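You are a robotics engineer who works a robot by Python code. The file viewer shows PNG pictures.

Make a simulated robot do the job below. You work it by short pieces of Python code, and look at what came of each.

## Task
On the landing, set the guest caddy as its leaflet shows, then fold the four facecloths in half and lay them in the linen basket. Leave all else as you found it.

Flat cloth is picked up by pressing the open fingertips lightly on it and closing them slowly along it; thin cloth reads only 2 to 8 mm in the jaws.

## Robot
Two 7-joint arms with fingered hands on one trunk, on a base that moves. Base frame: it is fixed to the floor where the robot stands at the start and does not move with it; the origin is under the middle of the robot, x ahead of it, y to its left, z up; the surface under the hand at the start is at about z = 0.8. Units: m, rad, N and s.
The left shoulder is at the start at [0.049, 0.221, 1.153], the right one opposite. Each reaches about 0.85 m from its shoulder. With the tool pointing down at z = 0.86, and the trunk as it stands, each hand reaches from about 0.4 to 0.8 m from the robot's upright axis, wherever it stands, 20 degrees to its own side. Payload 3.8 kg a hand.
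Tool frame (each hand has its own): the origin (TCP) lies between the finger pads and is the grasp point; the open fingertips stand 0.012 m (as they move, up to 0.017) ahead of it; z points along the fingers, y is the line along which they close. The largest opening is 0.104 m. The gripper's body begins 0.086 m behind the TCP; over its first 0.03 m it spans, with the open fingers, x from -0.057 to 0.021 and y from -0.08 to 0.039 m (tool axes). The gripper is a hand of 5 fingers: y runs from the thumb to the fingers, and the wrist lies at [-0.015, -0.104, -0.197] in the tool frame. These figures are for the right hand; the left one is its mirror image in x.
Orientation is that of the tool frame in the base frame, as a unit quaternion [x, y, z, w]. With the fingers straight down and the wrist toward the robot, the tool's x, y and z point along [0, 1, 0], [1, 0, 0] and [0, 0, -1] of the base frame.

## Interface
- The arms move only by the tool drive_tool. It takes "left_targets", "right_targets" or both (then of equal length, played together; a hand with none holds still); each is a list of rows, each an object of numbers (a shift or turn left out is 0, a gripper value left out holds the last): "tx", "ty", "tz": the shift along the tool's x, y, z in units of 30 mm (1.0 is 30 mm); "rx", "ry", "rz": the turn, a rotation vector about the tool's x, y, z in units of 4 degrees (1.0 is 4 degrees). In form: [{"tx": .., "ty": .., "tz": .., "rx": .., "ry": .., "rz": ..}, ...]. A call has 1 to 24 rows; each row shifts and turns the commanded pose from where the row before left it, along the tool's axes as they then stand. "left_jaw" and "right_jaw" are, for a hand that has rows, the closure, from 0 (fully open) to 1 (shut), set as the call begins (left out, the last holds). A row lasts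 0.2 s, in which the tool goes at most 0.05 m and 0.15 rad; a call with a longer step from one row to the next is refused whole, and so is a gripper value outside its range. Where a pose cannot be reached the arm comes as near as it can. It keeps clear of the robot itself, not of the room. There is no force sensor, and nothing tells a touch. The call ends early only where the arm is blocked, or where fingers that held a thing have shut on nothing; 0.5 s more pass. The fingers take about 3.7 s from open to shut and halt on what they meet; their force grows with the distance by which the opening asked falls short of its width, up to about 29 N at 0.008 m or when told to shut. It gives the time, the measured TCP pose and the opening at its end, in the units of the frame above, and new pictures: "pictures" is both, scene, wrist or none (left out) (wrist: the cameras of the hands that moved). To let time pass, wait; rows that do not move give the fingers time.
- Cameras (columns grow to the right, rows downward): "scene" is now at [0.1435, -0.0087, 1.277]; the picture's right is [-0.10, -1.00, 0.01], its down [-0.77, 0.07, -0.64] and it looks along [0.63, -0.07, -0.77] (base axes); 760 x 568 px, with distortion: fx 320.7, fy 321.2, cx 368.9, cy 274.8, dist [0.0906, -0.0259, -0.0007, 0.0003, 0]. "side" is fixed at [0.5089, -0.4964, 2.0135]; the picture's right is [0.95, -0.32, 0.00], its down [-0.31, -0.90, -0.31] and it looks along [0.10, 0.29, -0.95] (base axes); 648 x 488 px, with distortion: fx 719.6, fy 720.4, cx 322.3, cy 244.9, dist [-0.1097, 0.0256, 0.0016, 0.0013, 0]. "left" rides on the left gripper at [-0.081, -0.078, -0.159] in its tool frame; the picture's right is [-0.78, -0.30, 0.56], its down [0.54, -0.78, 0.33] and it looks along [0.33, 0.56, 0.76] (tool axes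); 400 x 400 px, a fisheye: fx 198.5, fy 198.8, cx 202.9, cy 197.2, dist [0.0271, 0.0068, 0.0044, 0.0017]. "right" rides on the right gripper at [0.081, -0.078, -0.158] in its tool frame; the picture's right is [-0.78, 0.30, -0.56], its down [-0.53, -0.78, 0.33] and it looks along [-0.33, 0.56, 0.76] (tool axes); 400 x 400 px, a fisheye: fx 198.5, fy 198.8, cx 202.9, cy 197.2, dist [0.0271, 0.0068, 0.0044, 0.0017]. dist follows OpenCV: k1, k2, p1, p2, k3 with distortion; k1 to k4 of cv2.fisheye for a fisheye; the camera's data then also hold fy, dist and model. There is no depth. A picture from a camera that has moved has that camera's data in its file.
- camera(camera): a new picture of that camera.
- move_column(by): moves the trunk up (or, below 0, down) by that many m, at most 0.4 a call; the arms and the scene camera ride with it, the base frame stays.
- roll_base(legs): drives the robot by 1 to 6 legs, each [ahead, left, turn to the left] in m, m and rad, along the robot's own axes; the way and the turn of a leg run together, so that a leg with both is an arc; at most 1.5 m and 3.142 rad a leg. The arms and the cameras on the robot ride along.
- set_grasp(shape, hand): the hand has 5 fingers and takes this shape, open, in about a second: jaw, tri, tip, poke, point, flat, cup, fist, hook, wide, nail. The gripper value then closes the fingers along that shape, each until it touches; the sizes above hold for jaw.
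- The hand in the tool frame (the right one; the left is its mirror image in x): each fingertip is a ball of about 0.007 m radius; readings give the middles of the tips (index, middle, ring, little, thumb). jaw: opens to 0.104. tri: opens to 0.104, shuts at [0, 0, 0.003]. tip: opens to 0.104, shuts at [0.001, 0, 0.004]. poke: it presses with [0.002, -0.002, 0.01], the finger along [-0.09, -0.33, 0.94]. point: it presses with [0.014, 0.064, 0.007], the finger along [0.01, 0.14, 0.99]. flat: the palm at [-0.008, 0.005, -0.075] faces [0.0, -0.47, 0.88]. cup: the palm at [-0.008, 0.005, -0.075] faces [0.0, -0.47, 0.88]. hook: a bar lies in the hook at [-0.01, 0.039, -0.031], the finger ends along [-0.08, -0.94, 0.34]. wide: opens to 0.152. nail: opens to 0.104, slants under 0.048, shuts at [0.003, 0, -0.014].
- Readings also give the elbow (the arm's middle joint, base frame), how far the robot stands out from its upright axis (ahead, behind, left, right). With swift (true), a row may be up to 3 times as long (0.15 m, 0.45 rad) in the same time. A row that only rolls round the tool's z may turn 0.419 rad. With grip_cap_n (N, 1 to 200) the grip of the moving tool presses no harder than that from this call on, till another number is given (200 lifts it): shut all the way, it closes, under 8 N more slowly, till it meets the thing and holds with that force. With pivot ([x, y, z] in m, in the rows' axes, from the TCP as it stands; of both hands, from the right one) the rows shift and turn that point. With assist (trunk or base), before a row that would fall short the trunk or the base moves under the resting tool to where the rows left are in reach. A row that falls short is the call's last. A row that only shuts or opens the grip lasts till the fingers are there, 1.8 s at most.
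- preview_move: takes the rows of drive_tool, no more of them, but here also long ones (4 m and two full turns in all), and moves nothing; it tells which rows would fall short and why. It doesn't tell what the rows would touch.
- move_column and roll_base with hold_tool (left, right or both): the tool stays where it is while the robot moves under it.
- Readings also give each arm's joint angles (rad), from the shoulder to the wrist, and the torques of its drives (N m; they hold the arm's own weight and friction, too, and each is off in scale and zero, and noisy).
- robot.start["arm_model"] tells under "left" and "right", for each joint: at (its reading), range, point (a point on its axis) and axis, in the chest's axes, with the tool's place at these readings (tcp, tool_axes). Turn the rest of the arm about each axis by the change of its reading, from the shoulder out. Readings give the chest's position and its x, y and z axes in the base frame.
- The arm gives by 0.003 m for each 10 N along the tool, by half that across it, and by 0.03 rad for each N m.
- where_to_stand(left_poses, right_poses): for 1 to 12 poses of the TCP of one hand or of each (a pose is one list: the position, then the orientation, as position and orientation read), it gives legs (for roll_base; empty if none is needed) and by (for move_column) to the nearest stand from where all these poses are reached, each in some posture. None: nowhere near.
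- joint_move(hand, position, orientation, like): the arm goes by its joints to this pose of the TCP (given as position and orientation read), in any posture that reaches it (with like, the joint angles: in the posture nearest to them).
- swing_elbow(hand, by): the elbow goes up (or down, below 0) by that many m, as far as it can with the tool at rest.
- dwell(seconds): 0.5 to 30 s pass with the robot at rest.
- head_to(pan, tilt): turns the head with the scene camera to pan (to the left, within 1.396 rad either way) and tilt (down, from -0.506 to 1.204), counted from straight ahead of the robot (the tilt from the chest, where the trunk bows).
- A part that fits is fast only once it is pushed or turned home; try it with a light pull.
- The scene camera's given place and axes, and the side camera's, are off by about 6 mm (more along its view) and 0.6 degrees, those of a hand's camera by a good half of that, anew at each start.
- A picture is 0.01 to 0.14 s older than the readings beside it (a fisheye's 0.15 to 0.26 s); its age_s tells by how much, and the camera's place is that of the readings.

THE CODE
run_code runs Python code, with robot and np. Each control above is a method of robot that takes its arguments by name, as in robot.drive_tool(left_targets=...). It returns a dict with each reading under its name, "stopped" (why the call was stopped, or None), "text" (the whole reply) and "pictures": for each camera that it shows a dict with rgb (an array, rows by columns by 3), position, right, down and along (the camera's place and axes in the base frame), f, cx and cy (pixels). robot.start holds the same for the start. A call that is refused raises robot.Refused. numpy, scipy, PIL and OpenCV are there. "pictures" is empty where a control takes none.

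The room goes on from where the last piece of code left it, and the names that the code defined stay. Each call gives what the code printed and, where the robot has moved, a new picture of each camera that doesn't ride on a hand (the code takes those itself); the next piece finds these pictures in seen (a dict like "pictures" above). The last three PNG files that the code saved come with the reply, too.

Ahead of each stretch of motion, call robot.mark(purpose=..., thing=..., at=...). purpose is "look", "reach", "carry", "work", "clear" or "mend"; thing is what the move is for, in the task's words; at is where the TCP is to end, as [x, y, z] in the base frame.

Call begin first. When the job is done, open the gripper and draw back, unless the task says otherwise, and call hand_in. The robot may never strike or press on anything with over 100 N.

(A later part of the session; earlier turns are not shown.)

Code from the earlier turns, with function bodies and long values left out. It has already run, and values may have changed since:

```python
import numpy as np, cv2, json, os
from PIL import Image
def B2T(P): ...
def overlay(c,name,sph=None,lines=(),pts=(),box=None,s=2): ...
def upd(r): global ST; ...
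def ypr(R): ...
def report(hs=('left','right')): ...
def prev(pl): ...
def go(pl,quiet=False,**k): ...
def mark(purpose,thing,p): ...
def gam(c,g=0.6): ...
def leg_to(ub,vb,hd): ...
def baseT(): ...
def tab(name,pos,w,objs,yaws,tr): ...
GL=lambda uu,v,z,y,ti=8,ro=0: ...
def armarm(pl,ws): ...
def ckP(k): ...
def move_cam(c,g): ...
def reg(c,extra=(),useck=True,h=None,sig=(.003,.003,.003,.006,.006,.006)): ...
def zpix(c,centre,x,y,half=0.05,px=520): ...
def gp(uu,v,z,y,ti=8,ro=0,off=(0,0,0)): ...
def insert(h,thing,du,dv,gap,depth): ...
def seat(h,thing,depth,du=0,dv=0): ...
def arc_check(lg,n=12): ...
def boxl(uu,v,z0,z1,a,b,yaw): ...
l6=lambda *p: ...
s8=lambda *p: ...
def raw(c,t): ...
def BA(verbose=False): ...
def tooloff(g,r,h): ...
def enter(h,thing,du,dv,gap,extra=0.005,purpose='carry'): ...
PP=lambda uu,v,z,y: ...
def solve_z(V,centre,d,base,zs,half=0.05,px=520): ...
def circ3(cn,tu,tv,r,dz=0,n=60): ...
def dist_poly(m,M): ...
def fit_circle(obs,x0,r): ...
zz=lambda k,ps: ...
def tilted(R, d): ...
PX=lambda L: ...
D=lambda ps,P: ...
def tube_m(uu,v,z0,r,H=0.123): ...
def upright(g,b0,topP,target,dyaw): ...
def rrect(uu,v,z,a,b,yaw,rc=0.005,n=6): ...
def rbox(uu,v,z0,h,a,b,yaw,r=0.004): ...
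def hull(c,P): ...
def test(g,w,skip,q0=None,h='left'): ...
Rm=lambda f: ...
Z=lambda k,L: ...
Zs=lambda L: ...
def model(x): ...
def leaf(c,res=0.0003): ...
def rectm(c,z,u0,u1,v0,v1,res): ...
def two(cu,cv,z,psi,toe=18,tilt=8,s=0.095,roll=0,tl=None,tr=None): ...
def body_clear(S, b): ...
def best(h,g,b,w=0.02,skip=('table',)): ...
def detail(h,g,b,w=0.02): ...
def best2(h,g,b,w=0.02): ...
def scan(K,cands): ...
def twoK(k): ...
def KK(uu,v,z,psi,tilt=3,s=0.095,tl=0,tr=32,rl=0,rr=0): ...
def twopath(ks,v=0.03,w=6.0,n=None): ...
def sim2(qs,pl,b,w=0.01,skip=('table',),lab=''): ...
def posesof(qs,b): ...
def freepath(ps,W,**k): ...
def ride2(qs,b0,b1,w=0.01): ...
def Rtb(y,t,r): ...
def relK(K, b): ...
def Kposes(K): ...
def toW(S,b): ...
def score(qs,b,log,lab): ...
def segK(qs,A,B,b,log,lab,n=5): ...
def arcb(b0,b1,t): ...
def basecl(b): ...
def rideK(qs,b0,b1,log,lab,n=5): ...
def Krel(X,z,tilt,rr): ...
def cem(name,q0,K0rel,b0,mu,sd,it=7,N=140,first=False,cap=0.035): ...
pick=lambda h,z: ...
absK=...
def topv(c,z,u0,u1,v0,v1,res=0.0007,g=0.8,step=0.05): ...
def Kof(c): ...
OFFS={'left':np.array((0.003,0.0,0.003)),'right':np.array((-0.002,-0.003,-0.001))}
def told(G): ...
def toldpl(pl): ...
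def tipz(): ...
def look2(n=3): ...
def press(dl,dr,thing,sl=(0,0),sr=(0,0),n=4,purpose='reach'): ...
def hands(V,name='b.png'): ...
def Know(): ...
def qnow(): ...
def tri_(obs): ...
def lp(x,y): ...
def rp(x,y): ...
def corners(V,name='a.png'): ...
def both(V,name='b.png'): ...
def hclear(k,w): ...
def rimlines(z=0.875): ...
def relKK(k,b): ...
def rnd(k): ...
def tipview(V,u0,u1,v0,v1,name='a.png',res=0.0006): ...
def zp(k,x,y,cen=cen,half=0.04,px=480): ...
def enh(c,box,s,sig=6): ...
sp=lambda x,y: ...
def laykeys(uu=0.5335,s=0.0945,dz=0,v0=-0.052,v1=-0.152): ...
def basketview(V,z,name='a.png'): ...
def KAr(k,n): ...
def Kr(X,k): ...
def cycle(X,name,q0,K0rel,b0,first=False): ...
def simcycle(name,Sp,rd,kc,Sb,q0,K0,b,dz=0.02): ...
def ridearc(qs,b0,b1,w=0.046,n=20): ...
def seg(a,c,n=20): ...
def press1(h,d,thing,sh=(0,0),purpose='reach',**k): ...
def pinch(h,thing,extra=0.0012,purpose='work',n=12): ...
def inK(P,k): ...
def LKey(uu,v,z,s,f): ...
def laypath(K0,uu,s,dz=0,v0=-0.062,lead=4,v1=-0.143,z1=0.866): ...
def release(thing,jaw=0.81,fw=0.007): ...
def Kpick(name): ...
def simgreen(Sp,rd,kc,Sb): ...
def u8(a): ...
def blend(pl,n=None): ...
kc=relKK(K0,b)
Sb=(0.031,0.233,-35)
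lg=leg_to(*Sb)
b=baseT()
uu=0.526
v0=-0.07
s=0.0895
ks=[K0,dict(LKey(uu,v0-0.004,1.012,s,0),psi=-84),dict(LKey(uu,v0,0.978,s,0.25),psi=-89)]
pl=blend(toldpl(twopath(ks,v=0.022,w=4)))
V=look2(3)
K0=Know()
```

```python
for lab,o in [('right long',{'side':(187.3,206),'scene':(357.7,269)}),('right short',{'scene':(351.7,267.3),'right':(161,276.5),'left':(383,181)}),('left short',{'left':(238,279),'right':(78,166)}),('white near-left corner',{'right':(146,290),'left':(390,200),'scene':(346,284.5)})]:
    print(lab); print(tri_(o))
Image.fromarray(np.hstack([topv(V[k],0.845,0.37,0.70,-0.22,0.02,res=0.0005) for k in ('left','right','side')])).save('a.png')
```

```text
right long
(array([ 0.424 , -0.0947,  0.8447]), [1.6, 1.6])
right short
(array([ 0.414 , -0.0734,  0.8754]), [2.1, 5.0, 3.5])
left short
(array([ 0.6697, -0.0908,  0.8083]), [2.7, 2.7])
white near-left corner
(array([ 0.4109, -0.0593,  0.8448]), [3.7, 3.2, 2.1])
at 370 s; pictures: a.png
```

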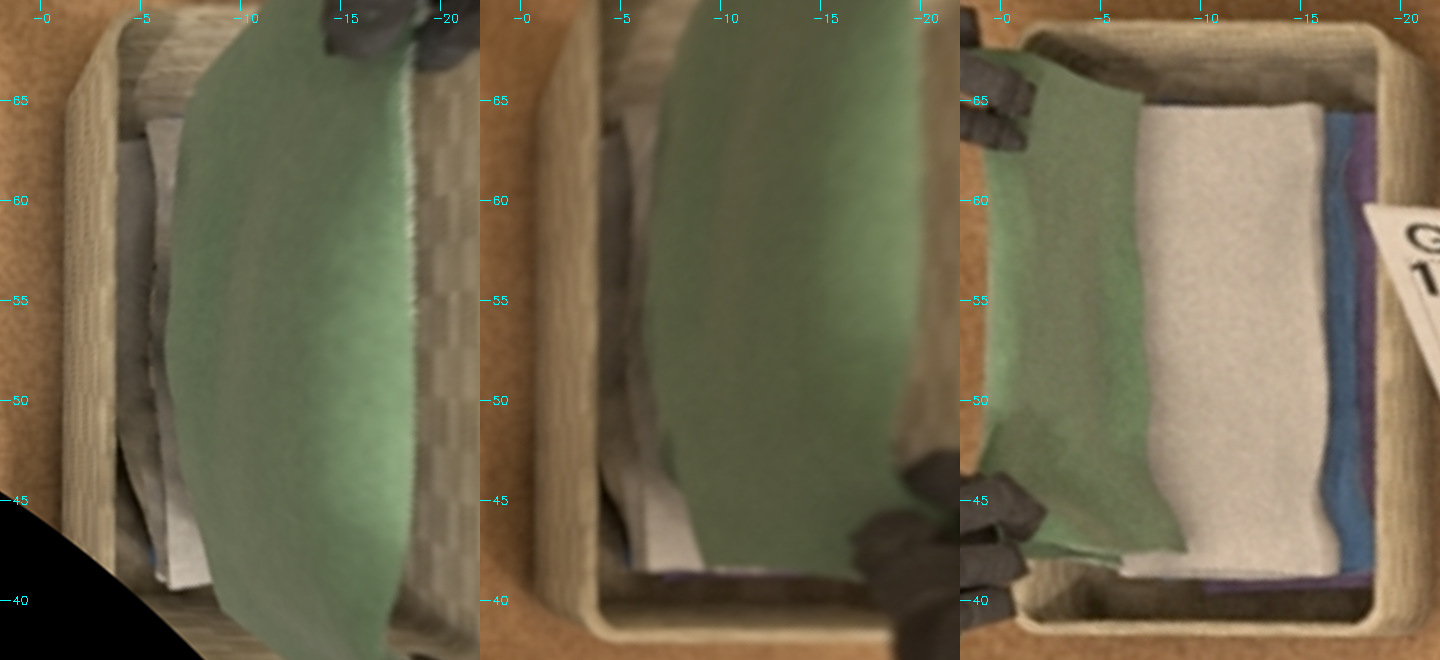

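```python
dz=0.02; lead=5; v1=-0.151; z1=0.878
T=[(v0-0.009,0.942,0.45,lead),(v0-0.015,0.923,0.55,lead),(v0-0.026,0.906,0.65,lead*0.8)]
ks=[K0]+[dict(LKey(uu,v,z+dz,s,f),psi=-90+l) for v,z,f,l in T]
pl=blend(toldpl(twopath(ks,v=0.016,w=4))); qq=sim2(qnow(),pl,b,lab='lay1'); prev(pl)
mark('carry','green facecloth',pl['left'][-1][0]); go(pl)
V=look2(3); both(V); K0=Know(); print(rnd(K0))
Image.fromarray(np.hstack([overlay(gam(V['scene'],0.8),None,box=(220,150,430,330),s=4),overlay(gam(V['side'],0.8),None,box=(140,90,350,270),s=4)])).save('a.png')
```

```text
lay1 n 6 arm-arm 0.047
    l (0.0558, 'bL', 20, 5) body 0.042 err 0.0000 lim (0.72, 2) q2max 0.36 [ 0.89  0.32 -0.41  1.38  1.04 -1.09 -0.57] elb [0.42 0.32 0.97] reach 0.52
    r (0.0543, 'bN', 19, 5) body 0.042 err 0.0000 lim (0.16, 6) q2max 0.42 [ 1.66  0.42 -1.75  1.96  0.51 -1.74  1.86] elb [ 0.12 -0.21  1.14] reach 0.39
every row is in reach
left uvz [ 0.6122 -0.0894  0.923 ] yaw,tilt,roll [-86.   20.3   1.9] w 0.0 q [0.906, 0.314, -0.41, 1.365, 1.038, -1.094, -0.578] elbow [0.418 0.324 0.966]
right uvz [ 0.4391 -0.0999  0.9294] yaw,tilt,roll [-54.   20.3  -1.2] w 0.0 q [1.672, 0.422, -1.742, 1.96, 0.518, -1.744, 1.854] elbow [ 0.114 -0.214  1.134]
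stopped None t 371.1 base [-0.0198, 0.2331, -0.401] chest [-0.0122, 0.229, 1.1547] [0.913, -0.3837, -0.1385]
{'u': 0.526, 'v': -0.096, 'z': 0.926, 'psi': -85.673, 'tilt': 20.3, 's': 0.089, 'tl': 0.327, 'tr': 31.673, 'rl': -1.9, 'rr': -1.2}
at 371 s; pictures: scene, side, b.png, a.png
```

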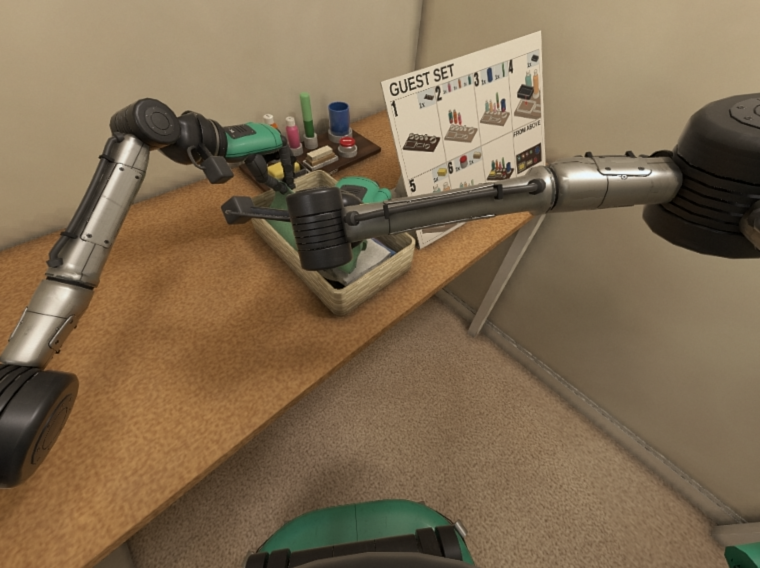

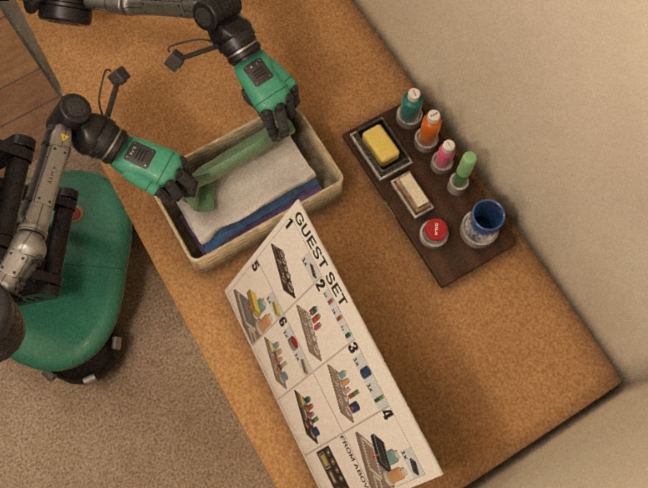

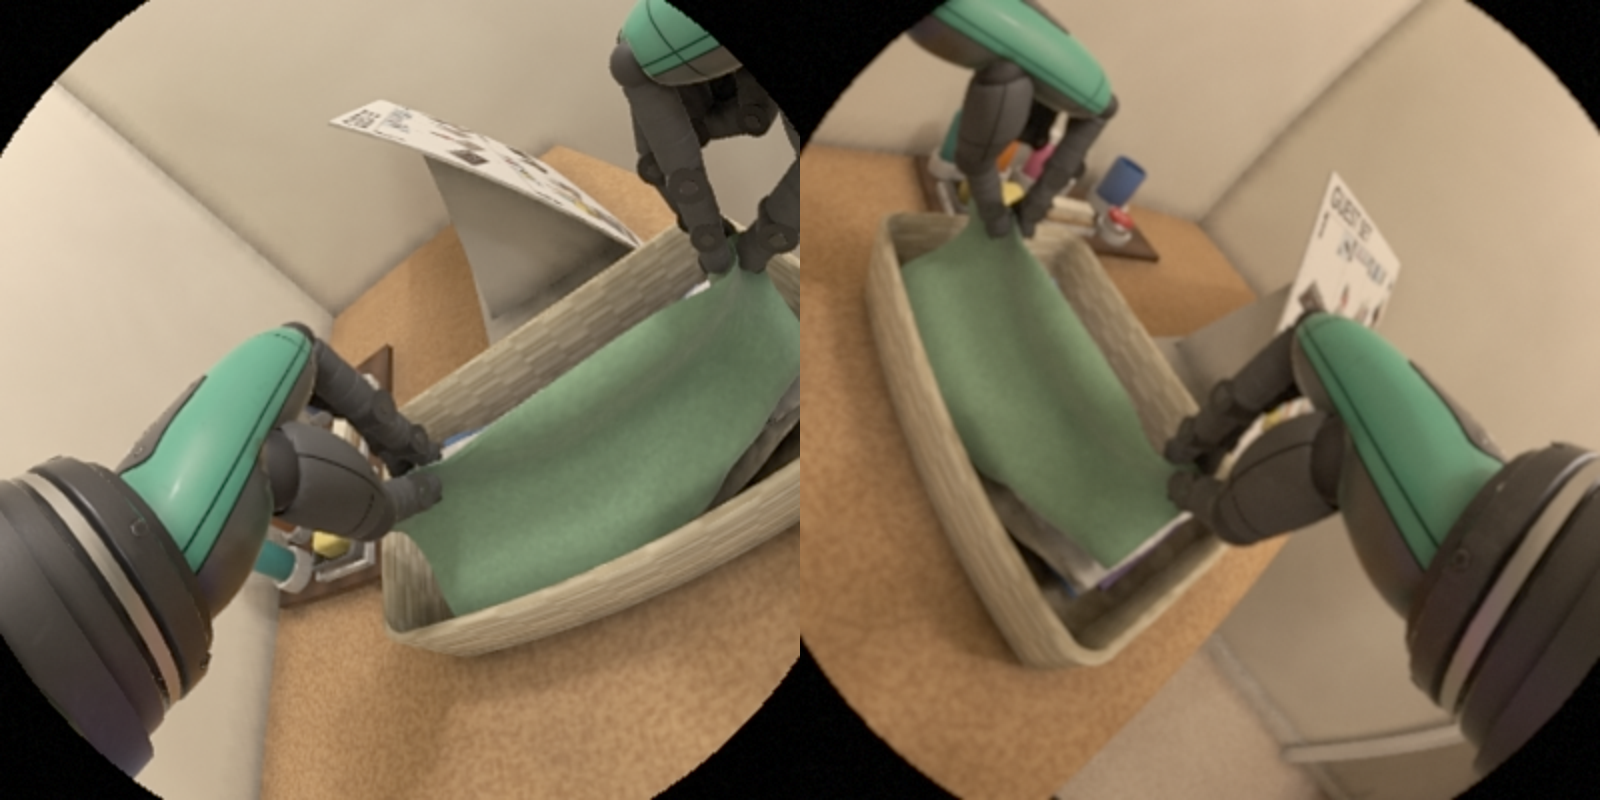

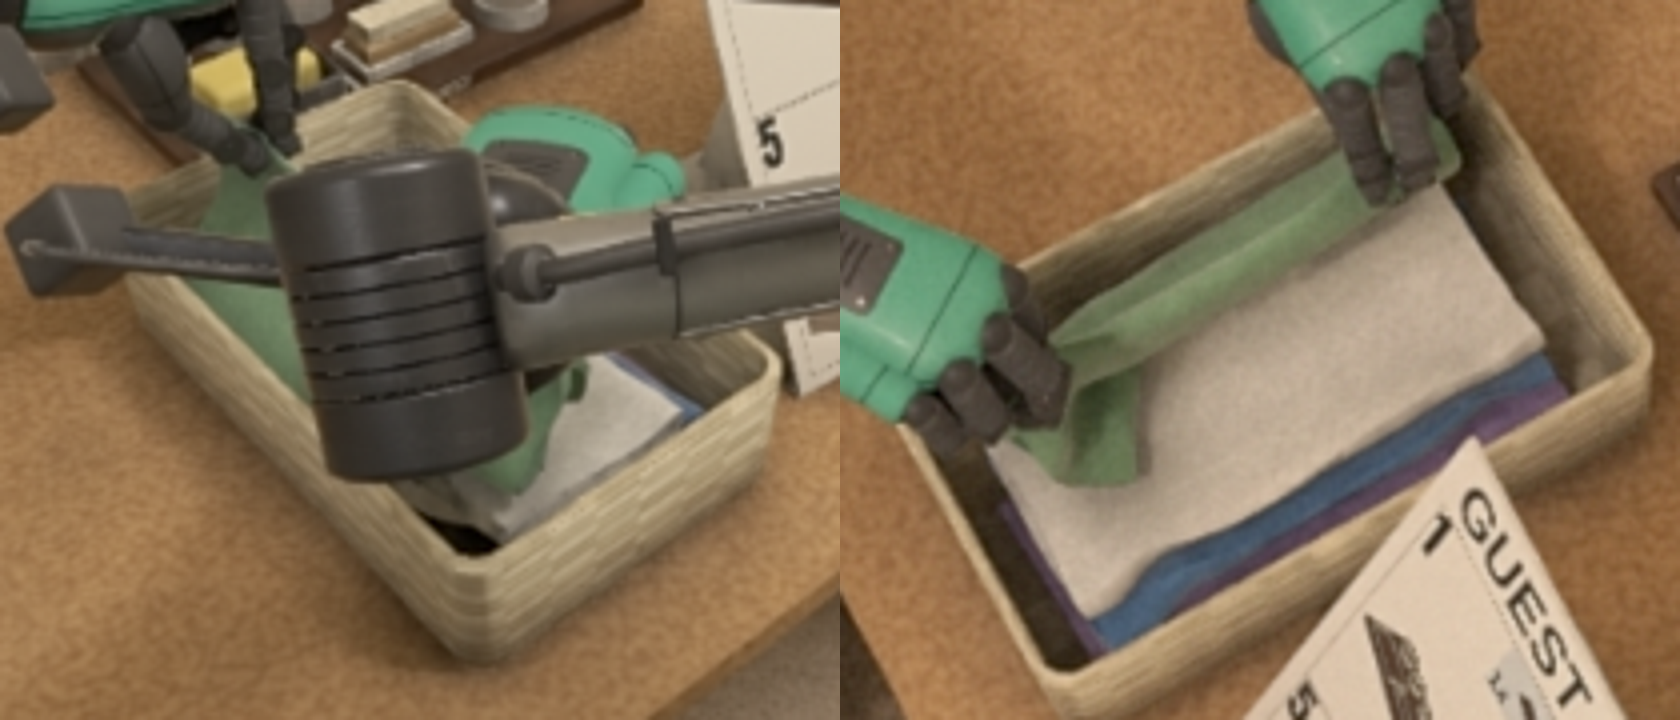

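```python
ks=[K0,dict(LKey(uu,-0.082,0.965,s,0.35),psi=-88),dict(LKey(uu,-0.063,0.997,s,0.1),psi=-90.5,tilt=14)]
pl=blend(toldpl(twopath(ks,v=0.018,w=4))); qq=sim2(qnow(),pl,b,lab='up'); prev(pl)
for tl_,tr_ in ((14,32),(10,32),(22,32),(14,26),(22,26)):
    sim2(qq,twopath([ks[-1],dict(ks[-1],tilt=tl_,tr=tr_,z=0.99)]),b,lab=str((tl_,tr_)))
```

```text
up n 7 arm-arm 0.048
    l (0.06, 'bL', 20, 0) body 0.042 err 0.0000 lim (0.66, 6) q2max 0.35 [ 1.07  0.35 -0.41  1.36  1.11 -1.35 -0.53] elb [0.45 0.32 1.01] reach 0.52
    r (0.0589, 'bN', 19, 0) body 0.040 err 0.0000 lim (0.11, 6) q2max 0.42 [ 1.72  0.33 -1.55  1.93  0.74 -1.9   1.85] elb [ 0.14 -0.2   1.16] reach 0.40
every row is in reach
(14, 32) n 3 arm-arm 0.052
    l (0.104, 'bL', 19, 2) body 0.044 err 0.0000 lim (0.65, 6) q2max 0.35 [ 1.07  0.35 -0.41  1.34  1.11 -1.34 -0.54] elb [0.45 0.32 1.01] reach 0.52
    r (0.104, 'bL', 19, 2) body 0.040 err 0.0000 lim (0.12, 6) q2max 0.35 [ 1.71  0.35 -1.57  1.94  0.73 -1.89  1.87] elb [ 0.13 -0.2   1.15] reach 0.40
(10, 32) n 3 arm-arm 0.048
    l (0.1047, 'bL', 19, 2) body 0.043 err 0.0000 lim (0.61, 6) q2max 0.35 [ 1.12  0.34 -0.45  1.3   1.09 -1.39 -0.52] elb [0.45 0.31 1.02] reach 0.53
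    r (0.1047, 'bL', 19, 2) body 0.040 err 0.0000 lim (0.12, 6) q2max 0.36 [ 1.7   0.36 -1.53  1.92  0.78 -1.86  1.83] elb [ 0.13 -0.2   1.15] reach 0.41
(22, 32) n 4 arm-arm 0.054
    l (0.1027, 'bL', 19, 3) body 0.044 err 0.0000 lim (0.67, 6) q2max 0.37 [ 0.97  0.37 -0.34  1.41  1.17 -1.25 -0.6 ] elb [0.44 0.33 0.99] reach 0.51
    r (0.1027, 'bL', 19, 3) body 0.038 err 0.0000 lim (0.07, 6) q2max 0.34 [ 1.73  0.31 -1.65  1.98  0.61 -1.94  1.93] elb [ 0.14 -0.19  1.16] reach 0.39
(14, 26) n 3 arm-arm 0.037
    l (0.104, 'bL', 19, 2) body 0.044 err 0.0000 lim (0.65, 6) q2max 0.35 [ 1.07  0.35 -0.41  1.34  1.11 -1.34 -0.54] elb [0.45 0.32 1.01] reach 0.52
    r (0.1039, 'bL', 19, 2) body 0.037 err 0.0000 lim (0.04, 6) q2max 0.33 [ 1.7   0.29 -1.56  1.89  0.74 -1.96  1.93] elb [ 0.15 -0.19  1.15] reach 0.41
(22, 26) n 4 arm-arm 0.045
    l (0.1027, 'bL', 19, 3) body 0.044 err 0.0000 lim (0.67, 6) q2max 0.37 [ 0.97  0.37 -0.34  1.41  1.17 -1.25 -0.6 ] elb [0.44 0.33 0.99] reach 0.51
    r (0.1018, 'bL', 19, 3) body 0.035 err 0.0030 lim (0.02, 6) q2max 0.33 [ 1.76  0.25 -1.67  1.91  0.68 -1.99  2.01] elb [ 0.15 -0.18  1.17] reach 0.41
at 371 s; pictures: scene, side
```

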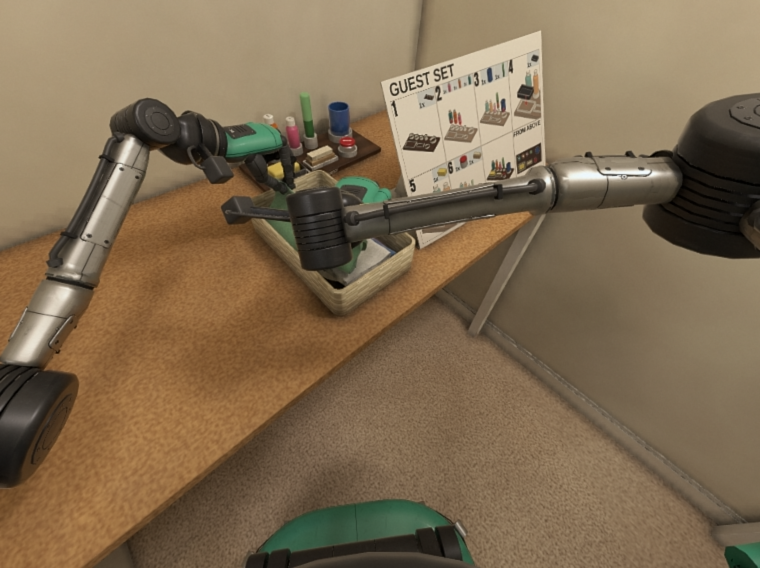

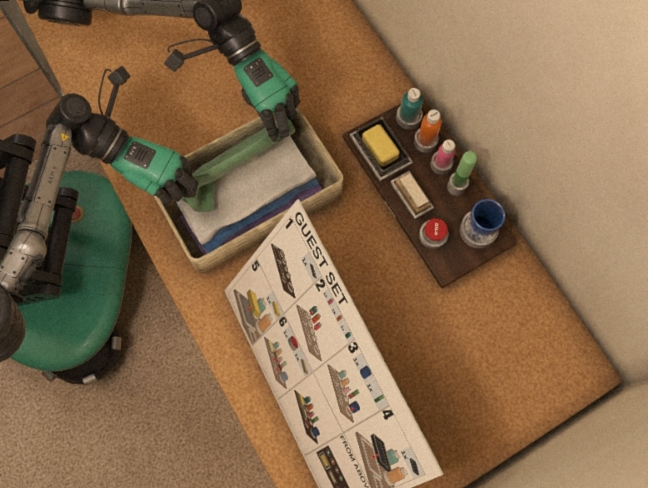

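```python
ks=[K0,dict(LKey(uu,-0.087,0.972,s,0.3),psi=-88,tilt=16),dict(LKey(uu,-0.063,0.998,s,0.1),psi=-90.5,tilt=12)]
pl=blend(toldpl(twopath(ks,v=0.018,w=4))); qq=sim2(qnow(),pl,b,lab='up'); prev(pl)
mark('mend','green facecloth',pl['left'][-1][0]); go(pl)
V=look2(3); both(V); K0=Know(); print(rnd(K0))
Image.fromarray(np.hstack([overlay(gam(V['scene'],0.8),None,box=(220,150,430,330),s=4),overlay(gam(V['side'],0.8),None,box=(140,70,350,250),s=4)])).save('a.png')
```

```text
up n 7 arm-arm 0.046
    l (0.0617, 'bL', 20, 0) body 0.042 err 0.0000 lim (0.63, 6) q2max 0.35 [ 1.09  0.35 -0.43  1.34  1.09 -1.38 -0.52] elb [0.45 0.31 1.01] reach 0.52
    r (0.0598, 'bN', 19, 0) body 0.040 err 0.0000 lim (0.12, 6) q2max 0.43 [ 1.73  0.34 -1.54  1.92  0.78 -1.88  1.84] elb [ 0.14 -0.2   1.16] reach 0.40
every row is in reach
left uvz [ 0.6125 -0.0645  0.995 ] yaw,tilt,roll [-90.8  12.1   0.1] w 0.0 q [1.11, 0.337, -0.428, 1.309, 1.1, -1.379, -0.532] elbow [0.447 0.31  1.018]
right uvz [ 0.4386 -0.0591  1.0018] yaw,tilt,roll [-58.5  11.9   1.5] w 0.0 q [1.759, 0.337, -1.559, 1.909, 0.808, -1.864, 1.855] elbow [ 0.133 -0.198  1.168]
stopped None t 373.1 base [-0.0198, 0.2331, -0.401] chest [-0.0134, 0.2291, 1.1574] [0.9134, -0.3839, -0.1352]
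{'u': 0.526, 'v': -0.063, 'z': 0.998, 'psi': -90.758, 'tilt': 12.0, 's': 0.089, 'tl': 0.042, 'tr': 32.258, 'rl': -0.1, 'rr': 1.5}
at 375 s; pictures: scene, side, b.png, a.png
```

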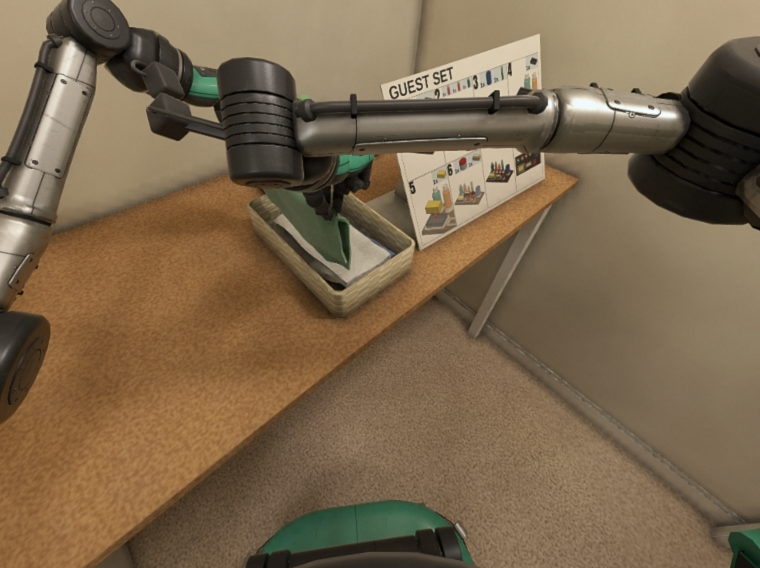

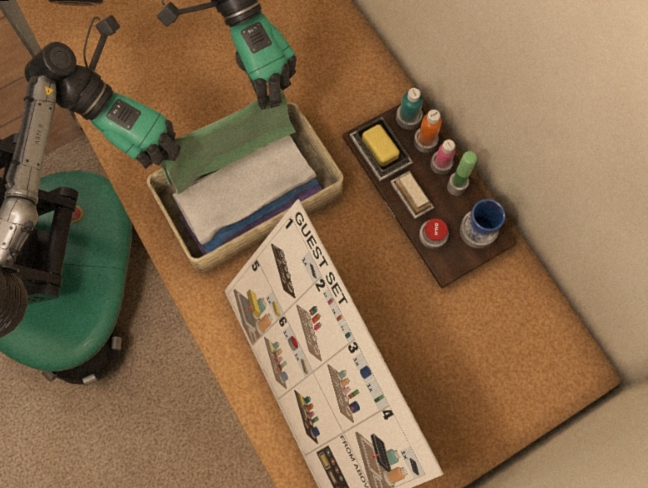

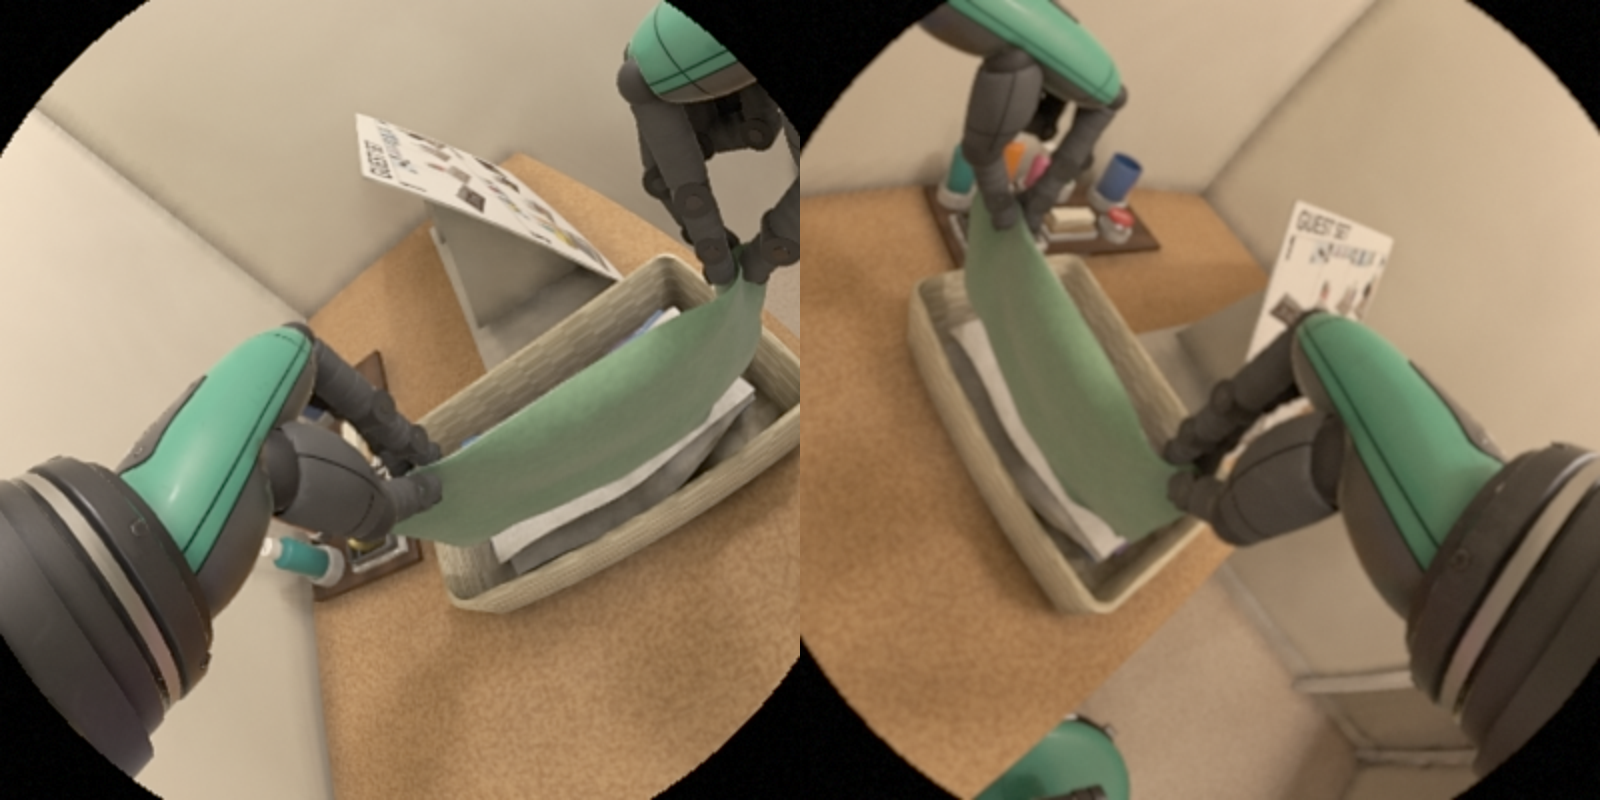

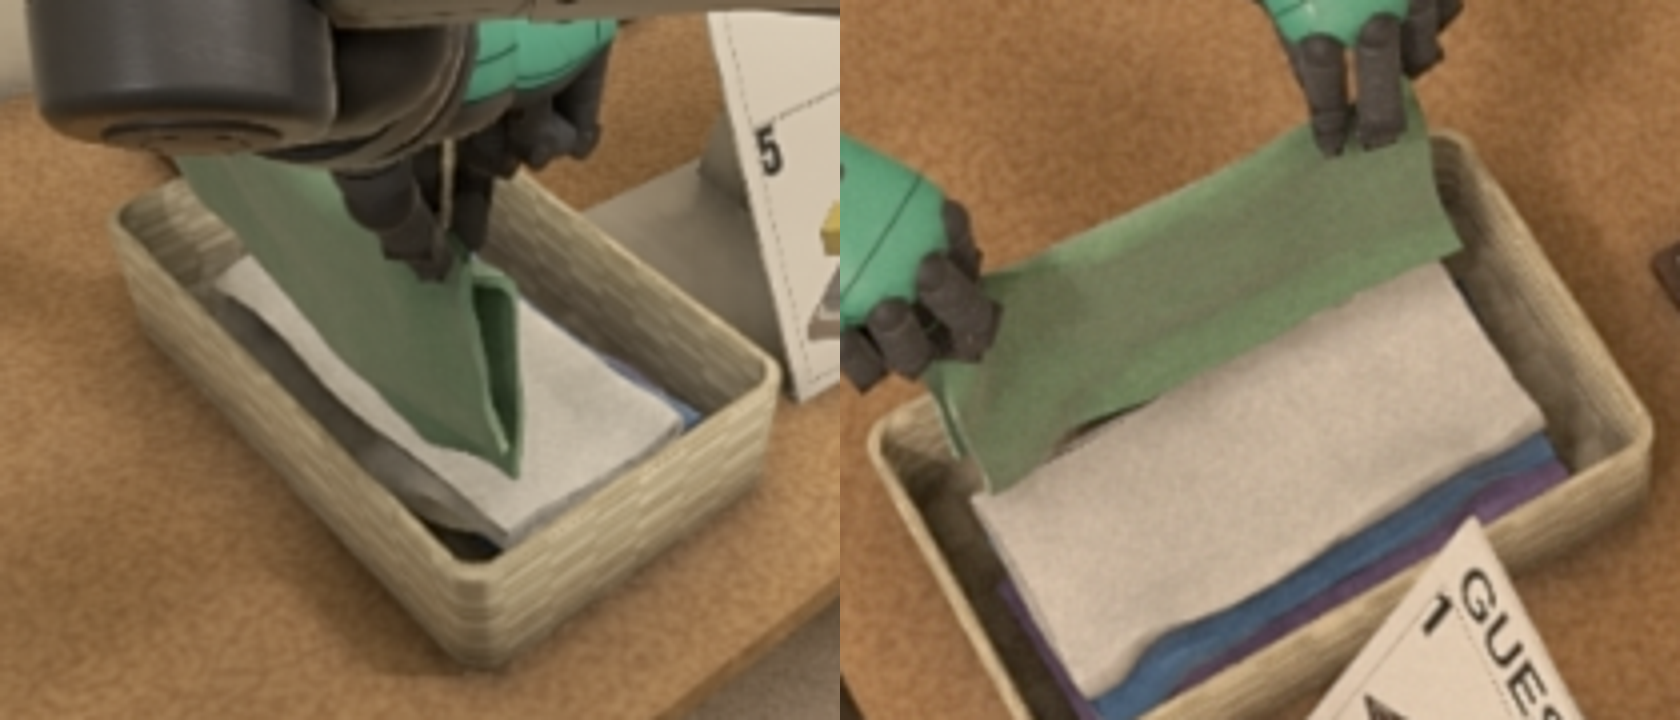

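```python
for lab,o in [('right long',{'side':(178,192.75),'scene':(349,269.5)}),('right short',{'scene':(346.2,264),'side':(170,184.5)}),('white near-left corner',{'scene':(346.5,283.5),'side':(173,193.7)}),('white far-left',{'scene':(274.3,221.7),'right':(76,166),'left':(251,281)})]:
    print(lab,tri_(o))
Image.fromarray(np.hstack([topv(V[k],0.862,0.37,0.70,-0.22,0.02,res=0.0005) for k in ('left','right','side')])).save('a.png')
```

```text
right long (array([ 0.4212, -0.0734,  0.8658]), [1.2, 1.2])
right short (array([ 0.4158, -0.0643,  0.891 ]), [1.1, 1.1])
white near-left corner (array([ 0.4135, -0.0609,  0.8451]), [1.1, 1.1])
white far-left (array([ 0.6458, -0.0565,  0.8334]), [2.3, 4.9, 2.7])
at 375 s; pictures: a.png
```

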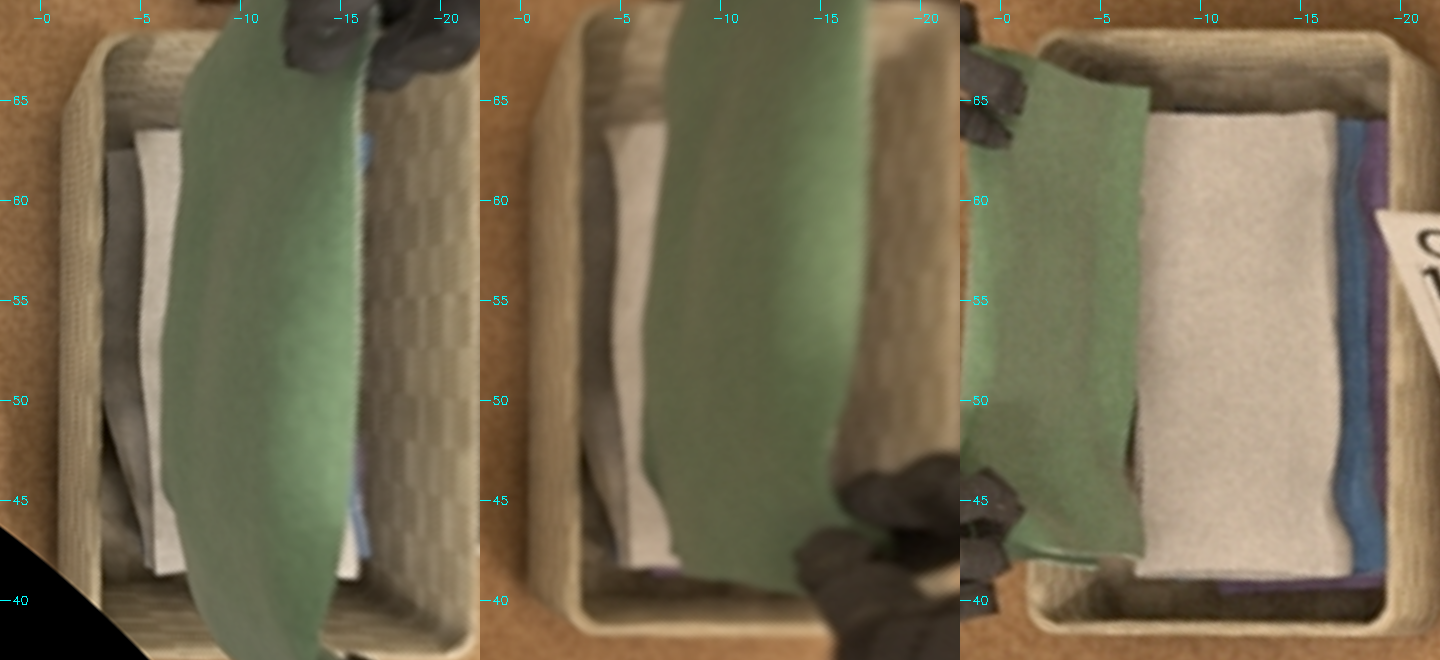

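```python
Rk=[(-0.063,0.982),(-0.073,0.975),(-0.092,0.971),(-0.108,0.962),(-0.121,0.945),(-0.133,0.92),(-0.144,0.895),(-0.150,0.879)]
Lk=[(-0.061,0.978),(-0.064,0.967),(-0.078,0.961),(-0.093,0.953),(-0.107,0.938),(-0.123,0.915),(-0.138,0.893),(-0.146,0.877)]
fk=[0.15,0.2,0.3,0.4,0.5,0.7,0.88,1.0]; tk=[13,14,15,16.5,18,19.5,21,22]
ks=[K0]; dzs=[0]
for r_,l_,f_,t_ in zip(Rk,Lk,fk,tk):
    ks.append(dict(LKey(uu,(r_[0]+l_[0])/2,(r_[1]+l_[1])/2,s,f_),psi=-90+np.degrees(np.arcsin((l_[0]-r_[0])/(2*s))),tilt=t_)); dzs.append((r_[1]-l_[1])/2)
pl=blend(toldpl(twopath(ks,v=0.015,w=4)))
zm=[(a[0][2]+c[0][2])/2 for a,c in zip(pl['left'],pl['right'])]; dd=np.interp(zm,[k['z'] for k in ks][::-1],dzs[::-1])
pl={'left':[(p-[0,0,d],R) for (p,R),d in zip(pl['left'],dd)],'right':[(p+[0,0,d],R) for (p,R),d in zip(pl['right'],dd)]}
for a,c in zip(pl['left'],pl['right']): print((B2T(a[0])+OFFS['left']).round(3),(B2T(c[0])+OFFS['right']).round(3))
qq=sim2(qnow(),pl,b,lab='lay'); prev(pl)
```

```text
[ 0.615 -0.063  0.991] [ 0.437 -0.062  0.993]
[ 0.615 -0.061  0.978] [ 0.437 -0.063  0.983]
[ 0.615 -0.064  0.967] [ 0.437 -0.074  0.975]
[ 0.615 -0.075  0.962] [ 0.437 -0.089  0.972]
[ 0.615 -0.088  0.956] [ 0.437 -0.102  0.966]
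[ 0.615 -0.098  0.948] [ 0.437 -0.113  0.957]
[ 0.615 -0.108  0.937] [ 0.437 -0.122  0.944]
[ 0.615 -0.116  0.926] [ 0.437 -0.128  0.932]
[ 0.615 -0.124  0.914] [ 0.437 -0.133  0.919]
[ 0.615 -0.132  0.903] [ 0.437 -0.139  0.906]
[ 0.615 -0.139  0.891] [ 0.437 -0.145  0.893]
[ 0.615 -0.144  0.881] [ 0.437 -0.149  0.883]
[ 0.615 -0.146  0.877] [ 0.437 -0.15   0.879]
lay n 13 arm-arm 0.045
    l (0.0279, 'bR', 1, 12) body 0.034 err 0.0000 lim (0.57, 2) q2max 0.36 [ 0.96  0.17 -0.46  1.07  1.08 -0.94 -0.8 ] elb [0.41 0.28 0.98] reach 0.56
    r (0.0262, 'bN', 21, 12) body 0.040 err 0.0000 lim (0.14, 6) q2max 0.49 [ 1.63  0.46 -1.85  1.88  0.43 -1.66  1.9 ] elb [ 0.11 -0.22  1.12] reach 0.42
every row is in reach
at 375 s; pictures: scene, side
```

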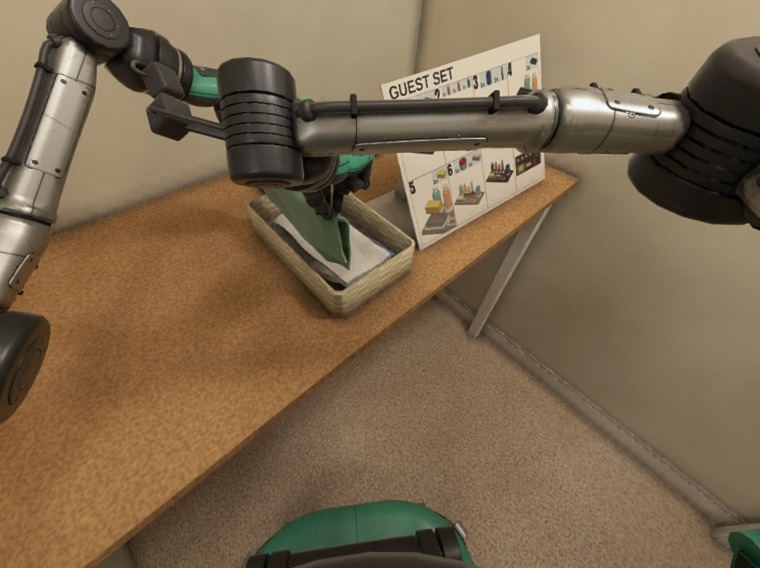

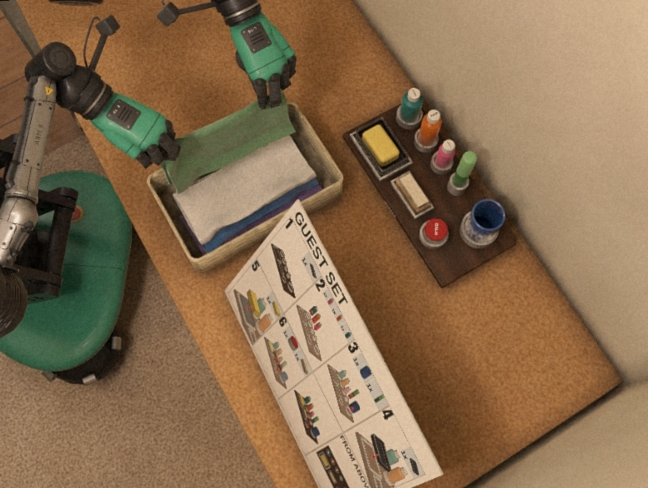

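```python
mark('carry','green facecloth',pl['left'][-1][0]); go(pl)
V=look2(3); both(V); K0=Know(); print(rnd(K0)); basketview(V,0.85)
```

```text
left uvz [ 0.613  -0.146   0.8739] yaw,tilt,roll [-88.2  21.8   3. ] w 0.0 q [0.995, 0.201, -0.524, 1.054, 1.127, -0.909, -0.768] elbow [0.415 0.283 0.98 ]
right uvz [ 0.4383 -0.147   0.8823] yaw,tilt,roll [-56.9  22.3  -2.8] w 0.0 q [1.634, 0.457, -1.854, 1.871, 0.431, -1.658, 1.899] elbow [ 0.105 -0.219  1.122]
stopped None t 378.0 base [-0.0198, 0.2331, -0.401] chest [-0.0126, 0.2287, 1.1555] [0.9132, -0.3838, -0.1374]
{'u': 0.526, 'v': -0.148, 'z': 0.878, 'psi': -88.722, 'tilt': 22.05, 's': 0.09, 'tl': -0.522, 'tr': 31.822, 'rl': -3.0, 'rr': -2.8}
at 378 s; pictures: scene, side, b.png, a.png
```

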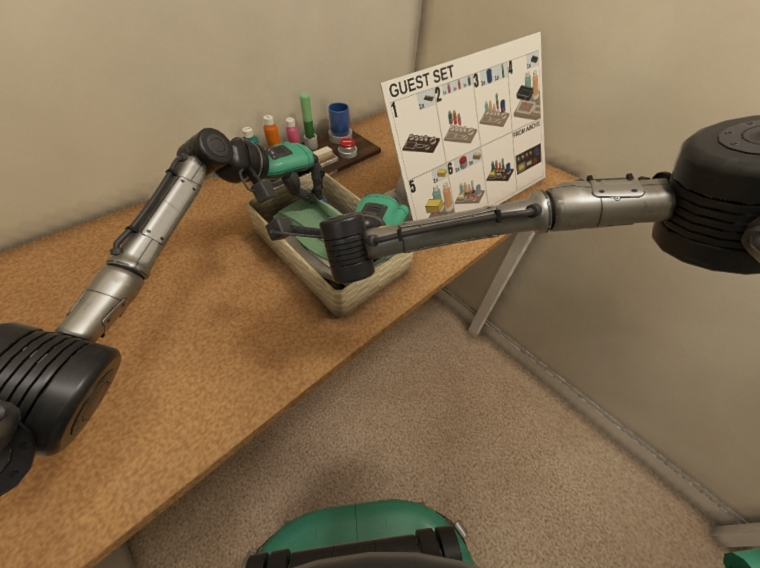

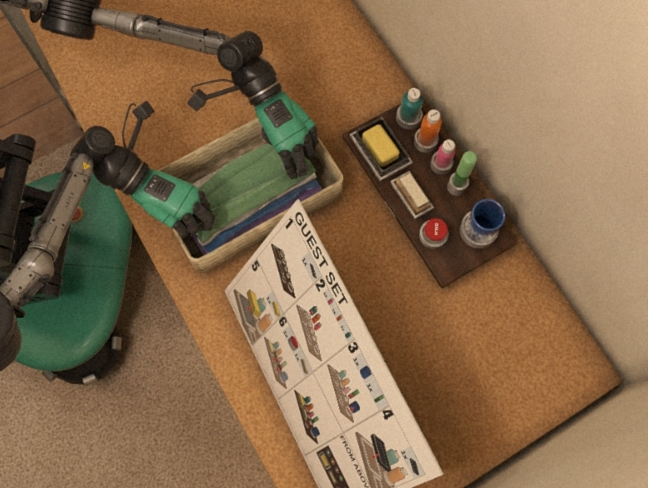

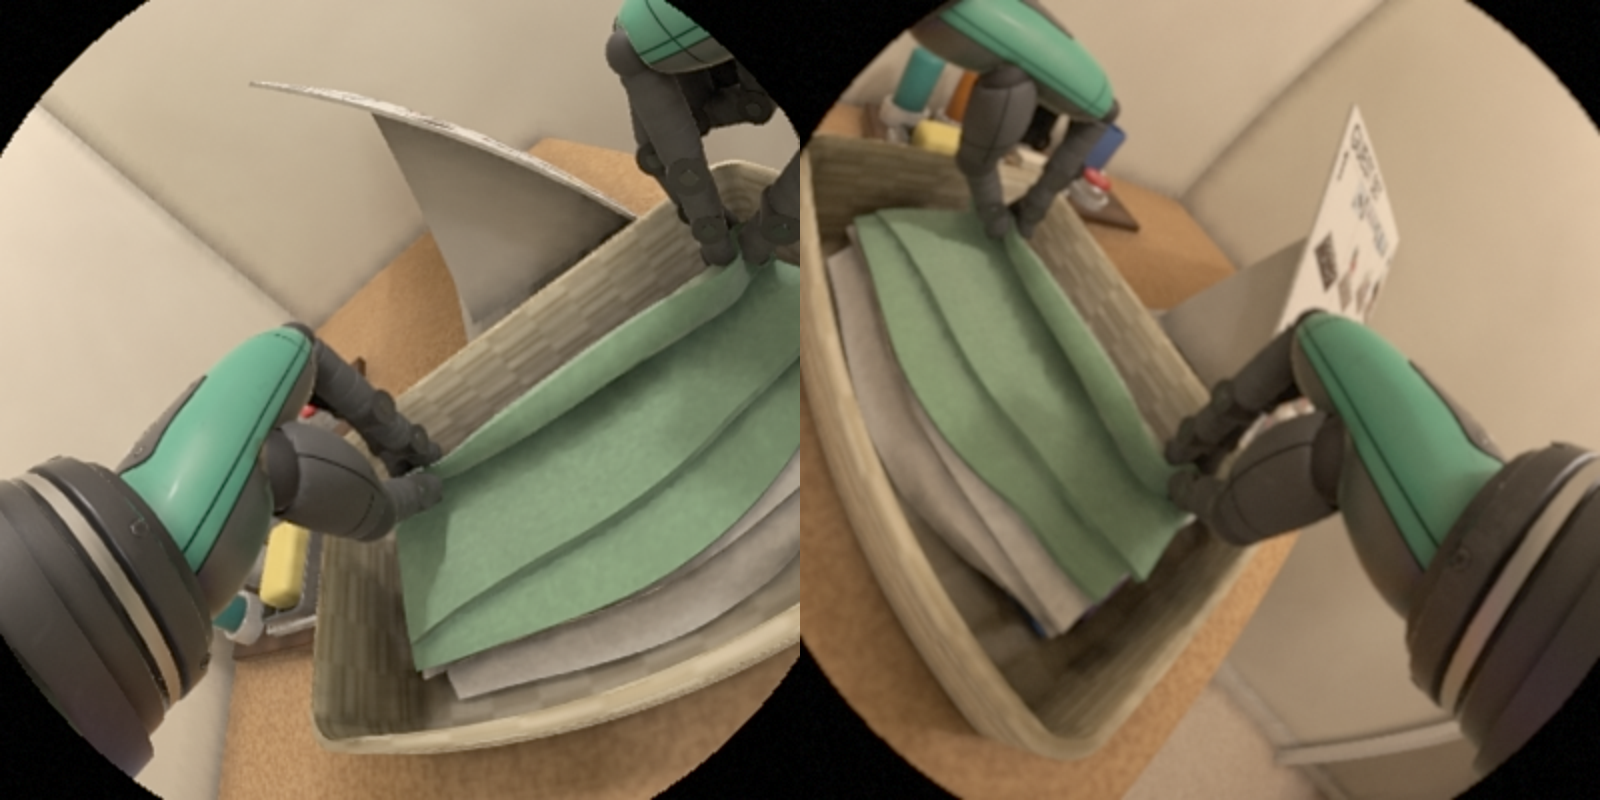

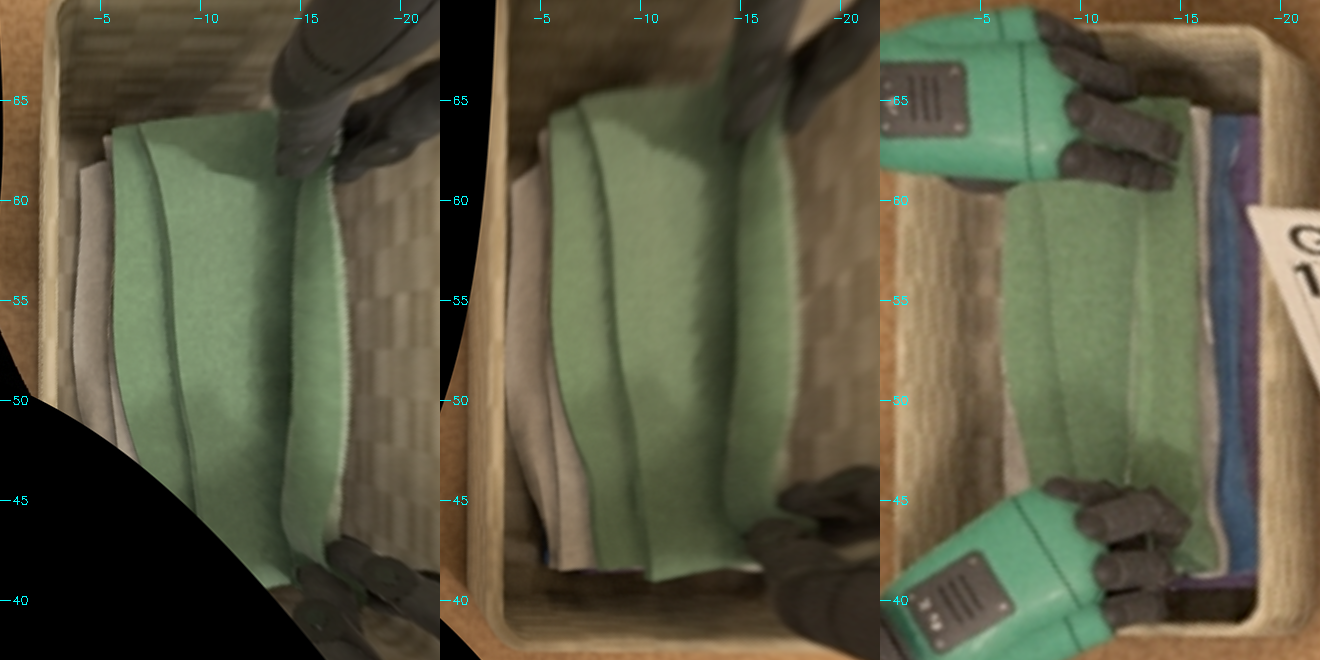

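```python
def edgepath(K0,Rk,Lk,fk,tk,v=0.016):
    ks=[K0]; dzs=[0]
    for r_,l_,f_,t_ in zip(Rk,Lk,fk,tk):
        ks.append(dict(LKey(uu,(r_[0]+l_[0])/2,(r_[1]+l_[1])/2,s,f_),psi=-90+np.degrees(np.arcsin((l_[0]-r_[0])/(2*s))),tilt=t_)); dzs.append((r_[1]-l_[1])/2)
    pl=blend(toldpl(twopath(ks,v=v,w=4)))
    zm=[(a[0][2]+c[0][2])/2 for a,c in zip(pl['left'],pl['right'])]; zk=np.array([k['z'] for k in ks]); o=np.argsort(zk); dd=np.interp(zm,zk[o],np.array(dzs)[o])
    pl={'left':[(p-[0,0,d],R) for (p,R),d in zip(pl['left'],dd)],'right':[(p+[0,0,d],R) for (p,R),d in zip(pl['right'],dd)]}
    for a,c in zip(pl['left'],pl['right']): print((B2T(a[0])+OFFS['left']).round(3),(B2T(c[0])+OFFS['right']).round(3))
    sim2(qnow(),pl,b,lab='edge'); prev(pl); return pl
pl=edgepath(K0,[(-0.136,0.92),(-0.118,0.949),(-0.093,0.963),(-0.069,0.966)],[(-0.126,0.915),(-0.105,0.941),(-0.08,0.953),(-0.056,0.956)],[0.7,0.5,0.35,0.3],[19,16,13,11],v=0.018)
mark('mend','green facecloth',pl['left'][-1][0]); go(pl)
V=look2(3); both(V); K0=Know(); print(rnd(K0))
Image.fromarray(np.hstack([overlay(gam(V['scene'],0.8),None,box=(220,150,430,330),s=4),overlay(gam(V['side'],0.8),None,box=(140,70,350,250),s=4)])).save('a.png'); basketview(V,0.845,'c.png')
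```

```text
[ 0.616 -0.144  0.882] [ 0.436 -0.149  0.885]
[ 0.616 -0.138  0.894] [ 0.436 -0.145  0.898]
[ 0.615 -0.13   0.907] [ 0.437 -0.139  0.913]
[ 0.615 -0.122  0.92 ] [ 0.437 -0.133  0.927]
[ 0.615 -0.113  0.933] [ 0.437 -0.125  0.941]
[ 0.615 -0.102  0.943] [ 0.437 -0.115  0.952]
[ 0.615 -0.088  0.95 ] [ 0.437 -0.101  0.96 ]
[ 0.615 -0.073  0.954] [ 0.437 -0.086  0.964]
[ 0.615 -0.061  0.956] [ 0.437 -0.074  0.966]
[ 0.615 -0.056  0.956] [ 0.437 -0.069  0.966]
edge n 10 arm-arm 0.044
    l (0.0327, 'bR', 1, 0) body 0.036 err 0.0000 lim (0.62, 2) q2max 0.42 [ 1.01  0.42 -0.51  1.42  1.07 -1.26 -0.42] elb [0.45 0.34 1.  ] reach 0.51
    r (0.0287, 'bN', 20, 0) body 0.043 err 0.0000 lim (0.25, 6) q2max 0.49 [ 1.73  0.39 -1.62  1.94  0.77 -1.76  1.82] elb [ 0.12 -0.21  1.16] reach 0.40
every row is in reach
left uvz [ 0.6122 -0.0562  0.9528] yaw,tilt,roll [-86.   11.3   1. ] w 0.0 q [1.026, 0.415, -0.501, 1.403, 1.075, -1.267, -0.436] elbow [0.444 0.336 0.998]
right uvz [ 0.4393 -0.0662  0.9704] yaw,tilt,roll [-53.8  11.1   0.5] w 0.0 q [1.744, 0.387, -1.618, 1.936, 0.777, -1.756, 1.812] elbow [ 0.124 -0.208  1.158]
stopped None t 380.4 base [-0.0198, 0.2331, -0.401] chest [-0.0124, 0.2286, 1.155] [0.9131, -0.3838, -0.138]
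{'u': 0.526, 'v': -0.063, 'z': 0.961, 'psi': -85.808, 'tilt': 11.2, 's': 0.089, 'tl': 0.192, 'tr': 32.008, 'rl': -1.0, 'rr': 0.5}
at 381 s; pictures: scene, side, b.png, a.png, c.png
```

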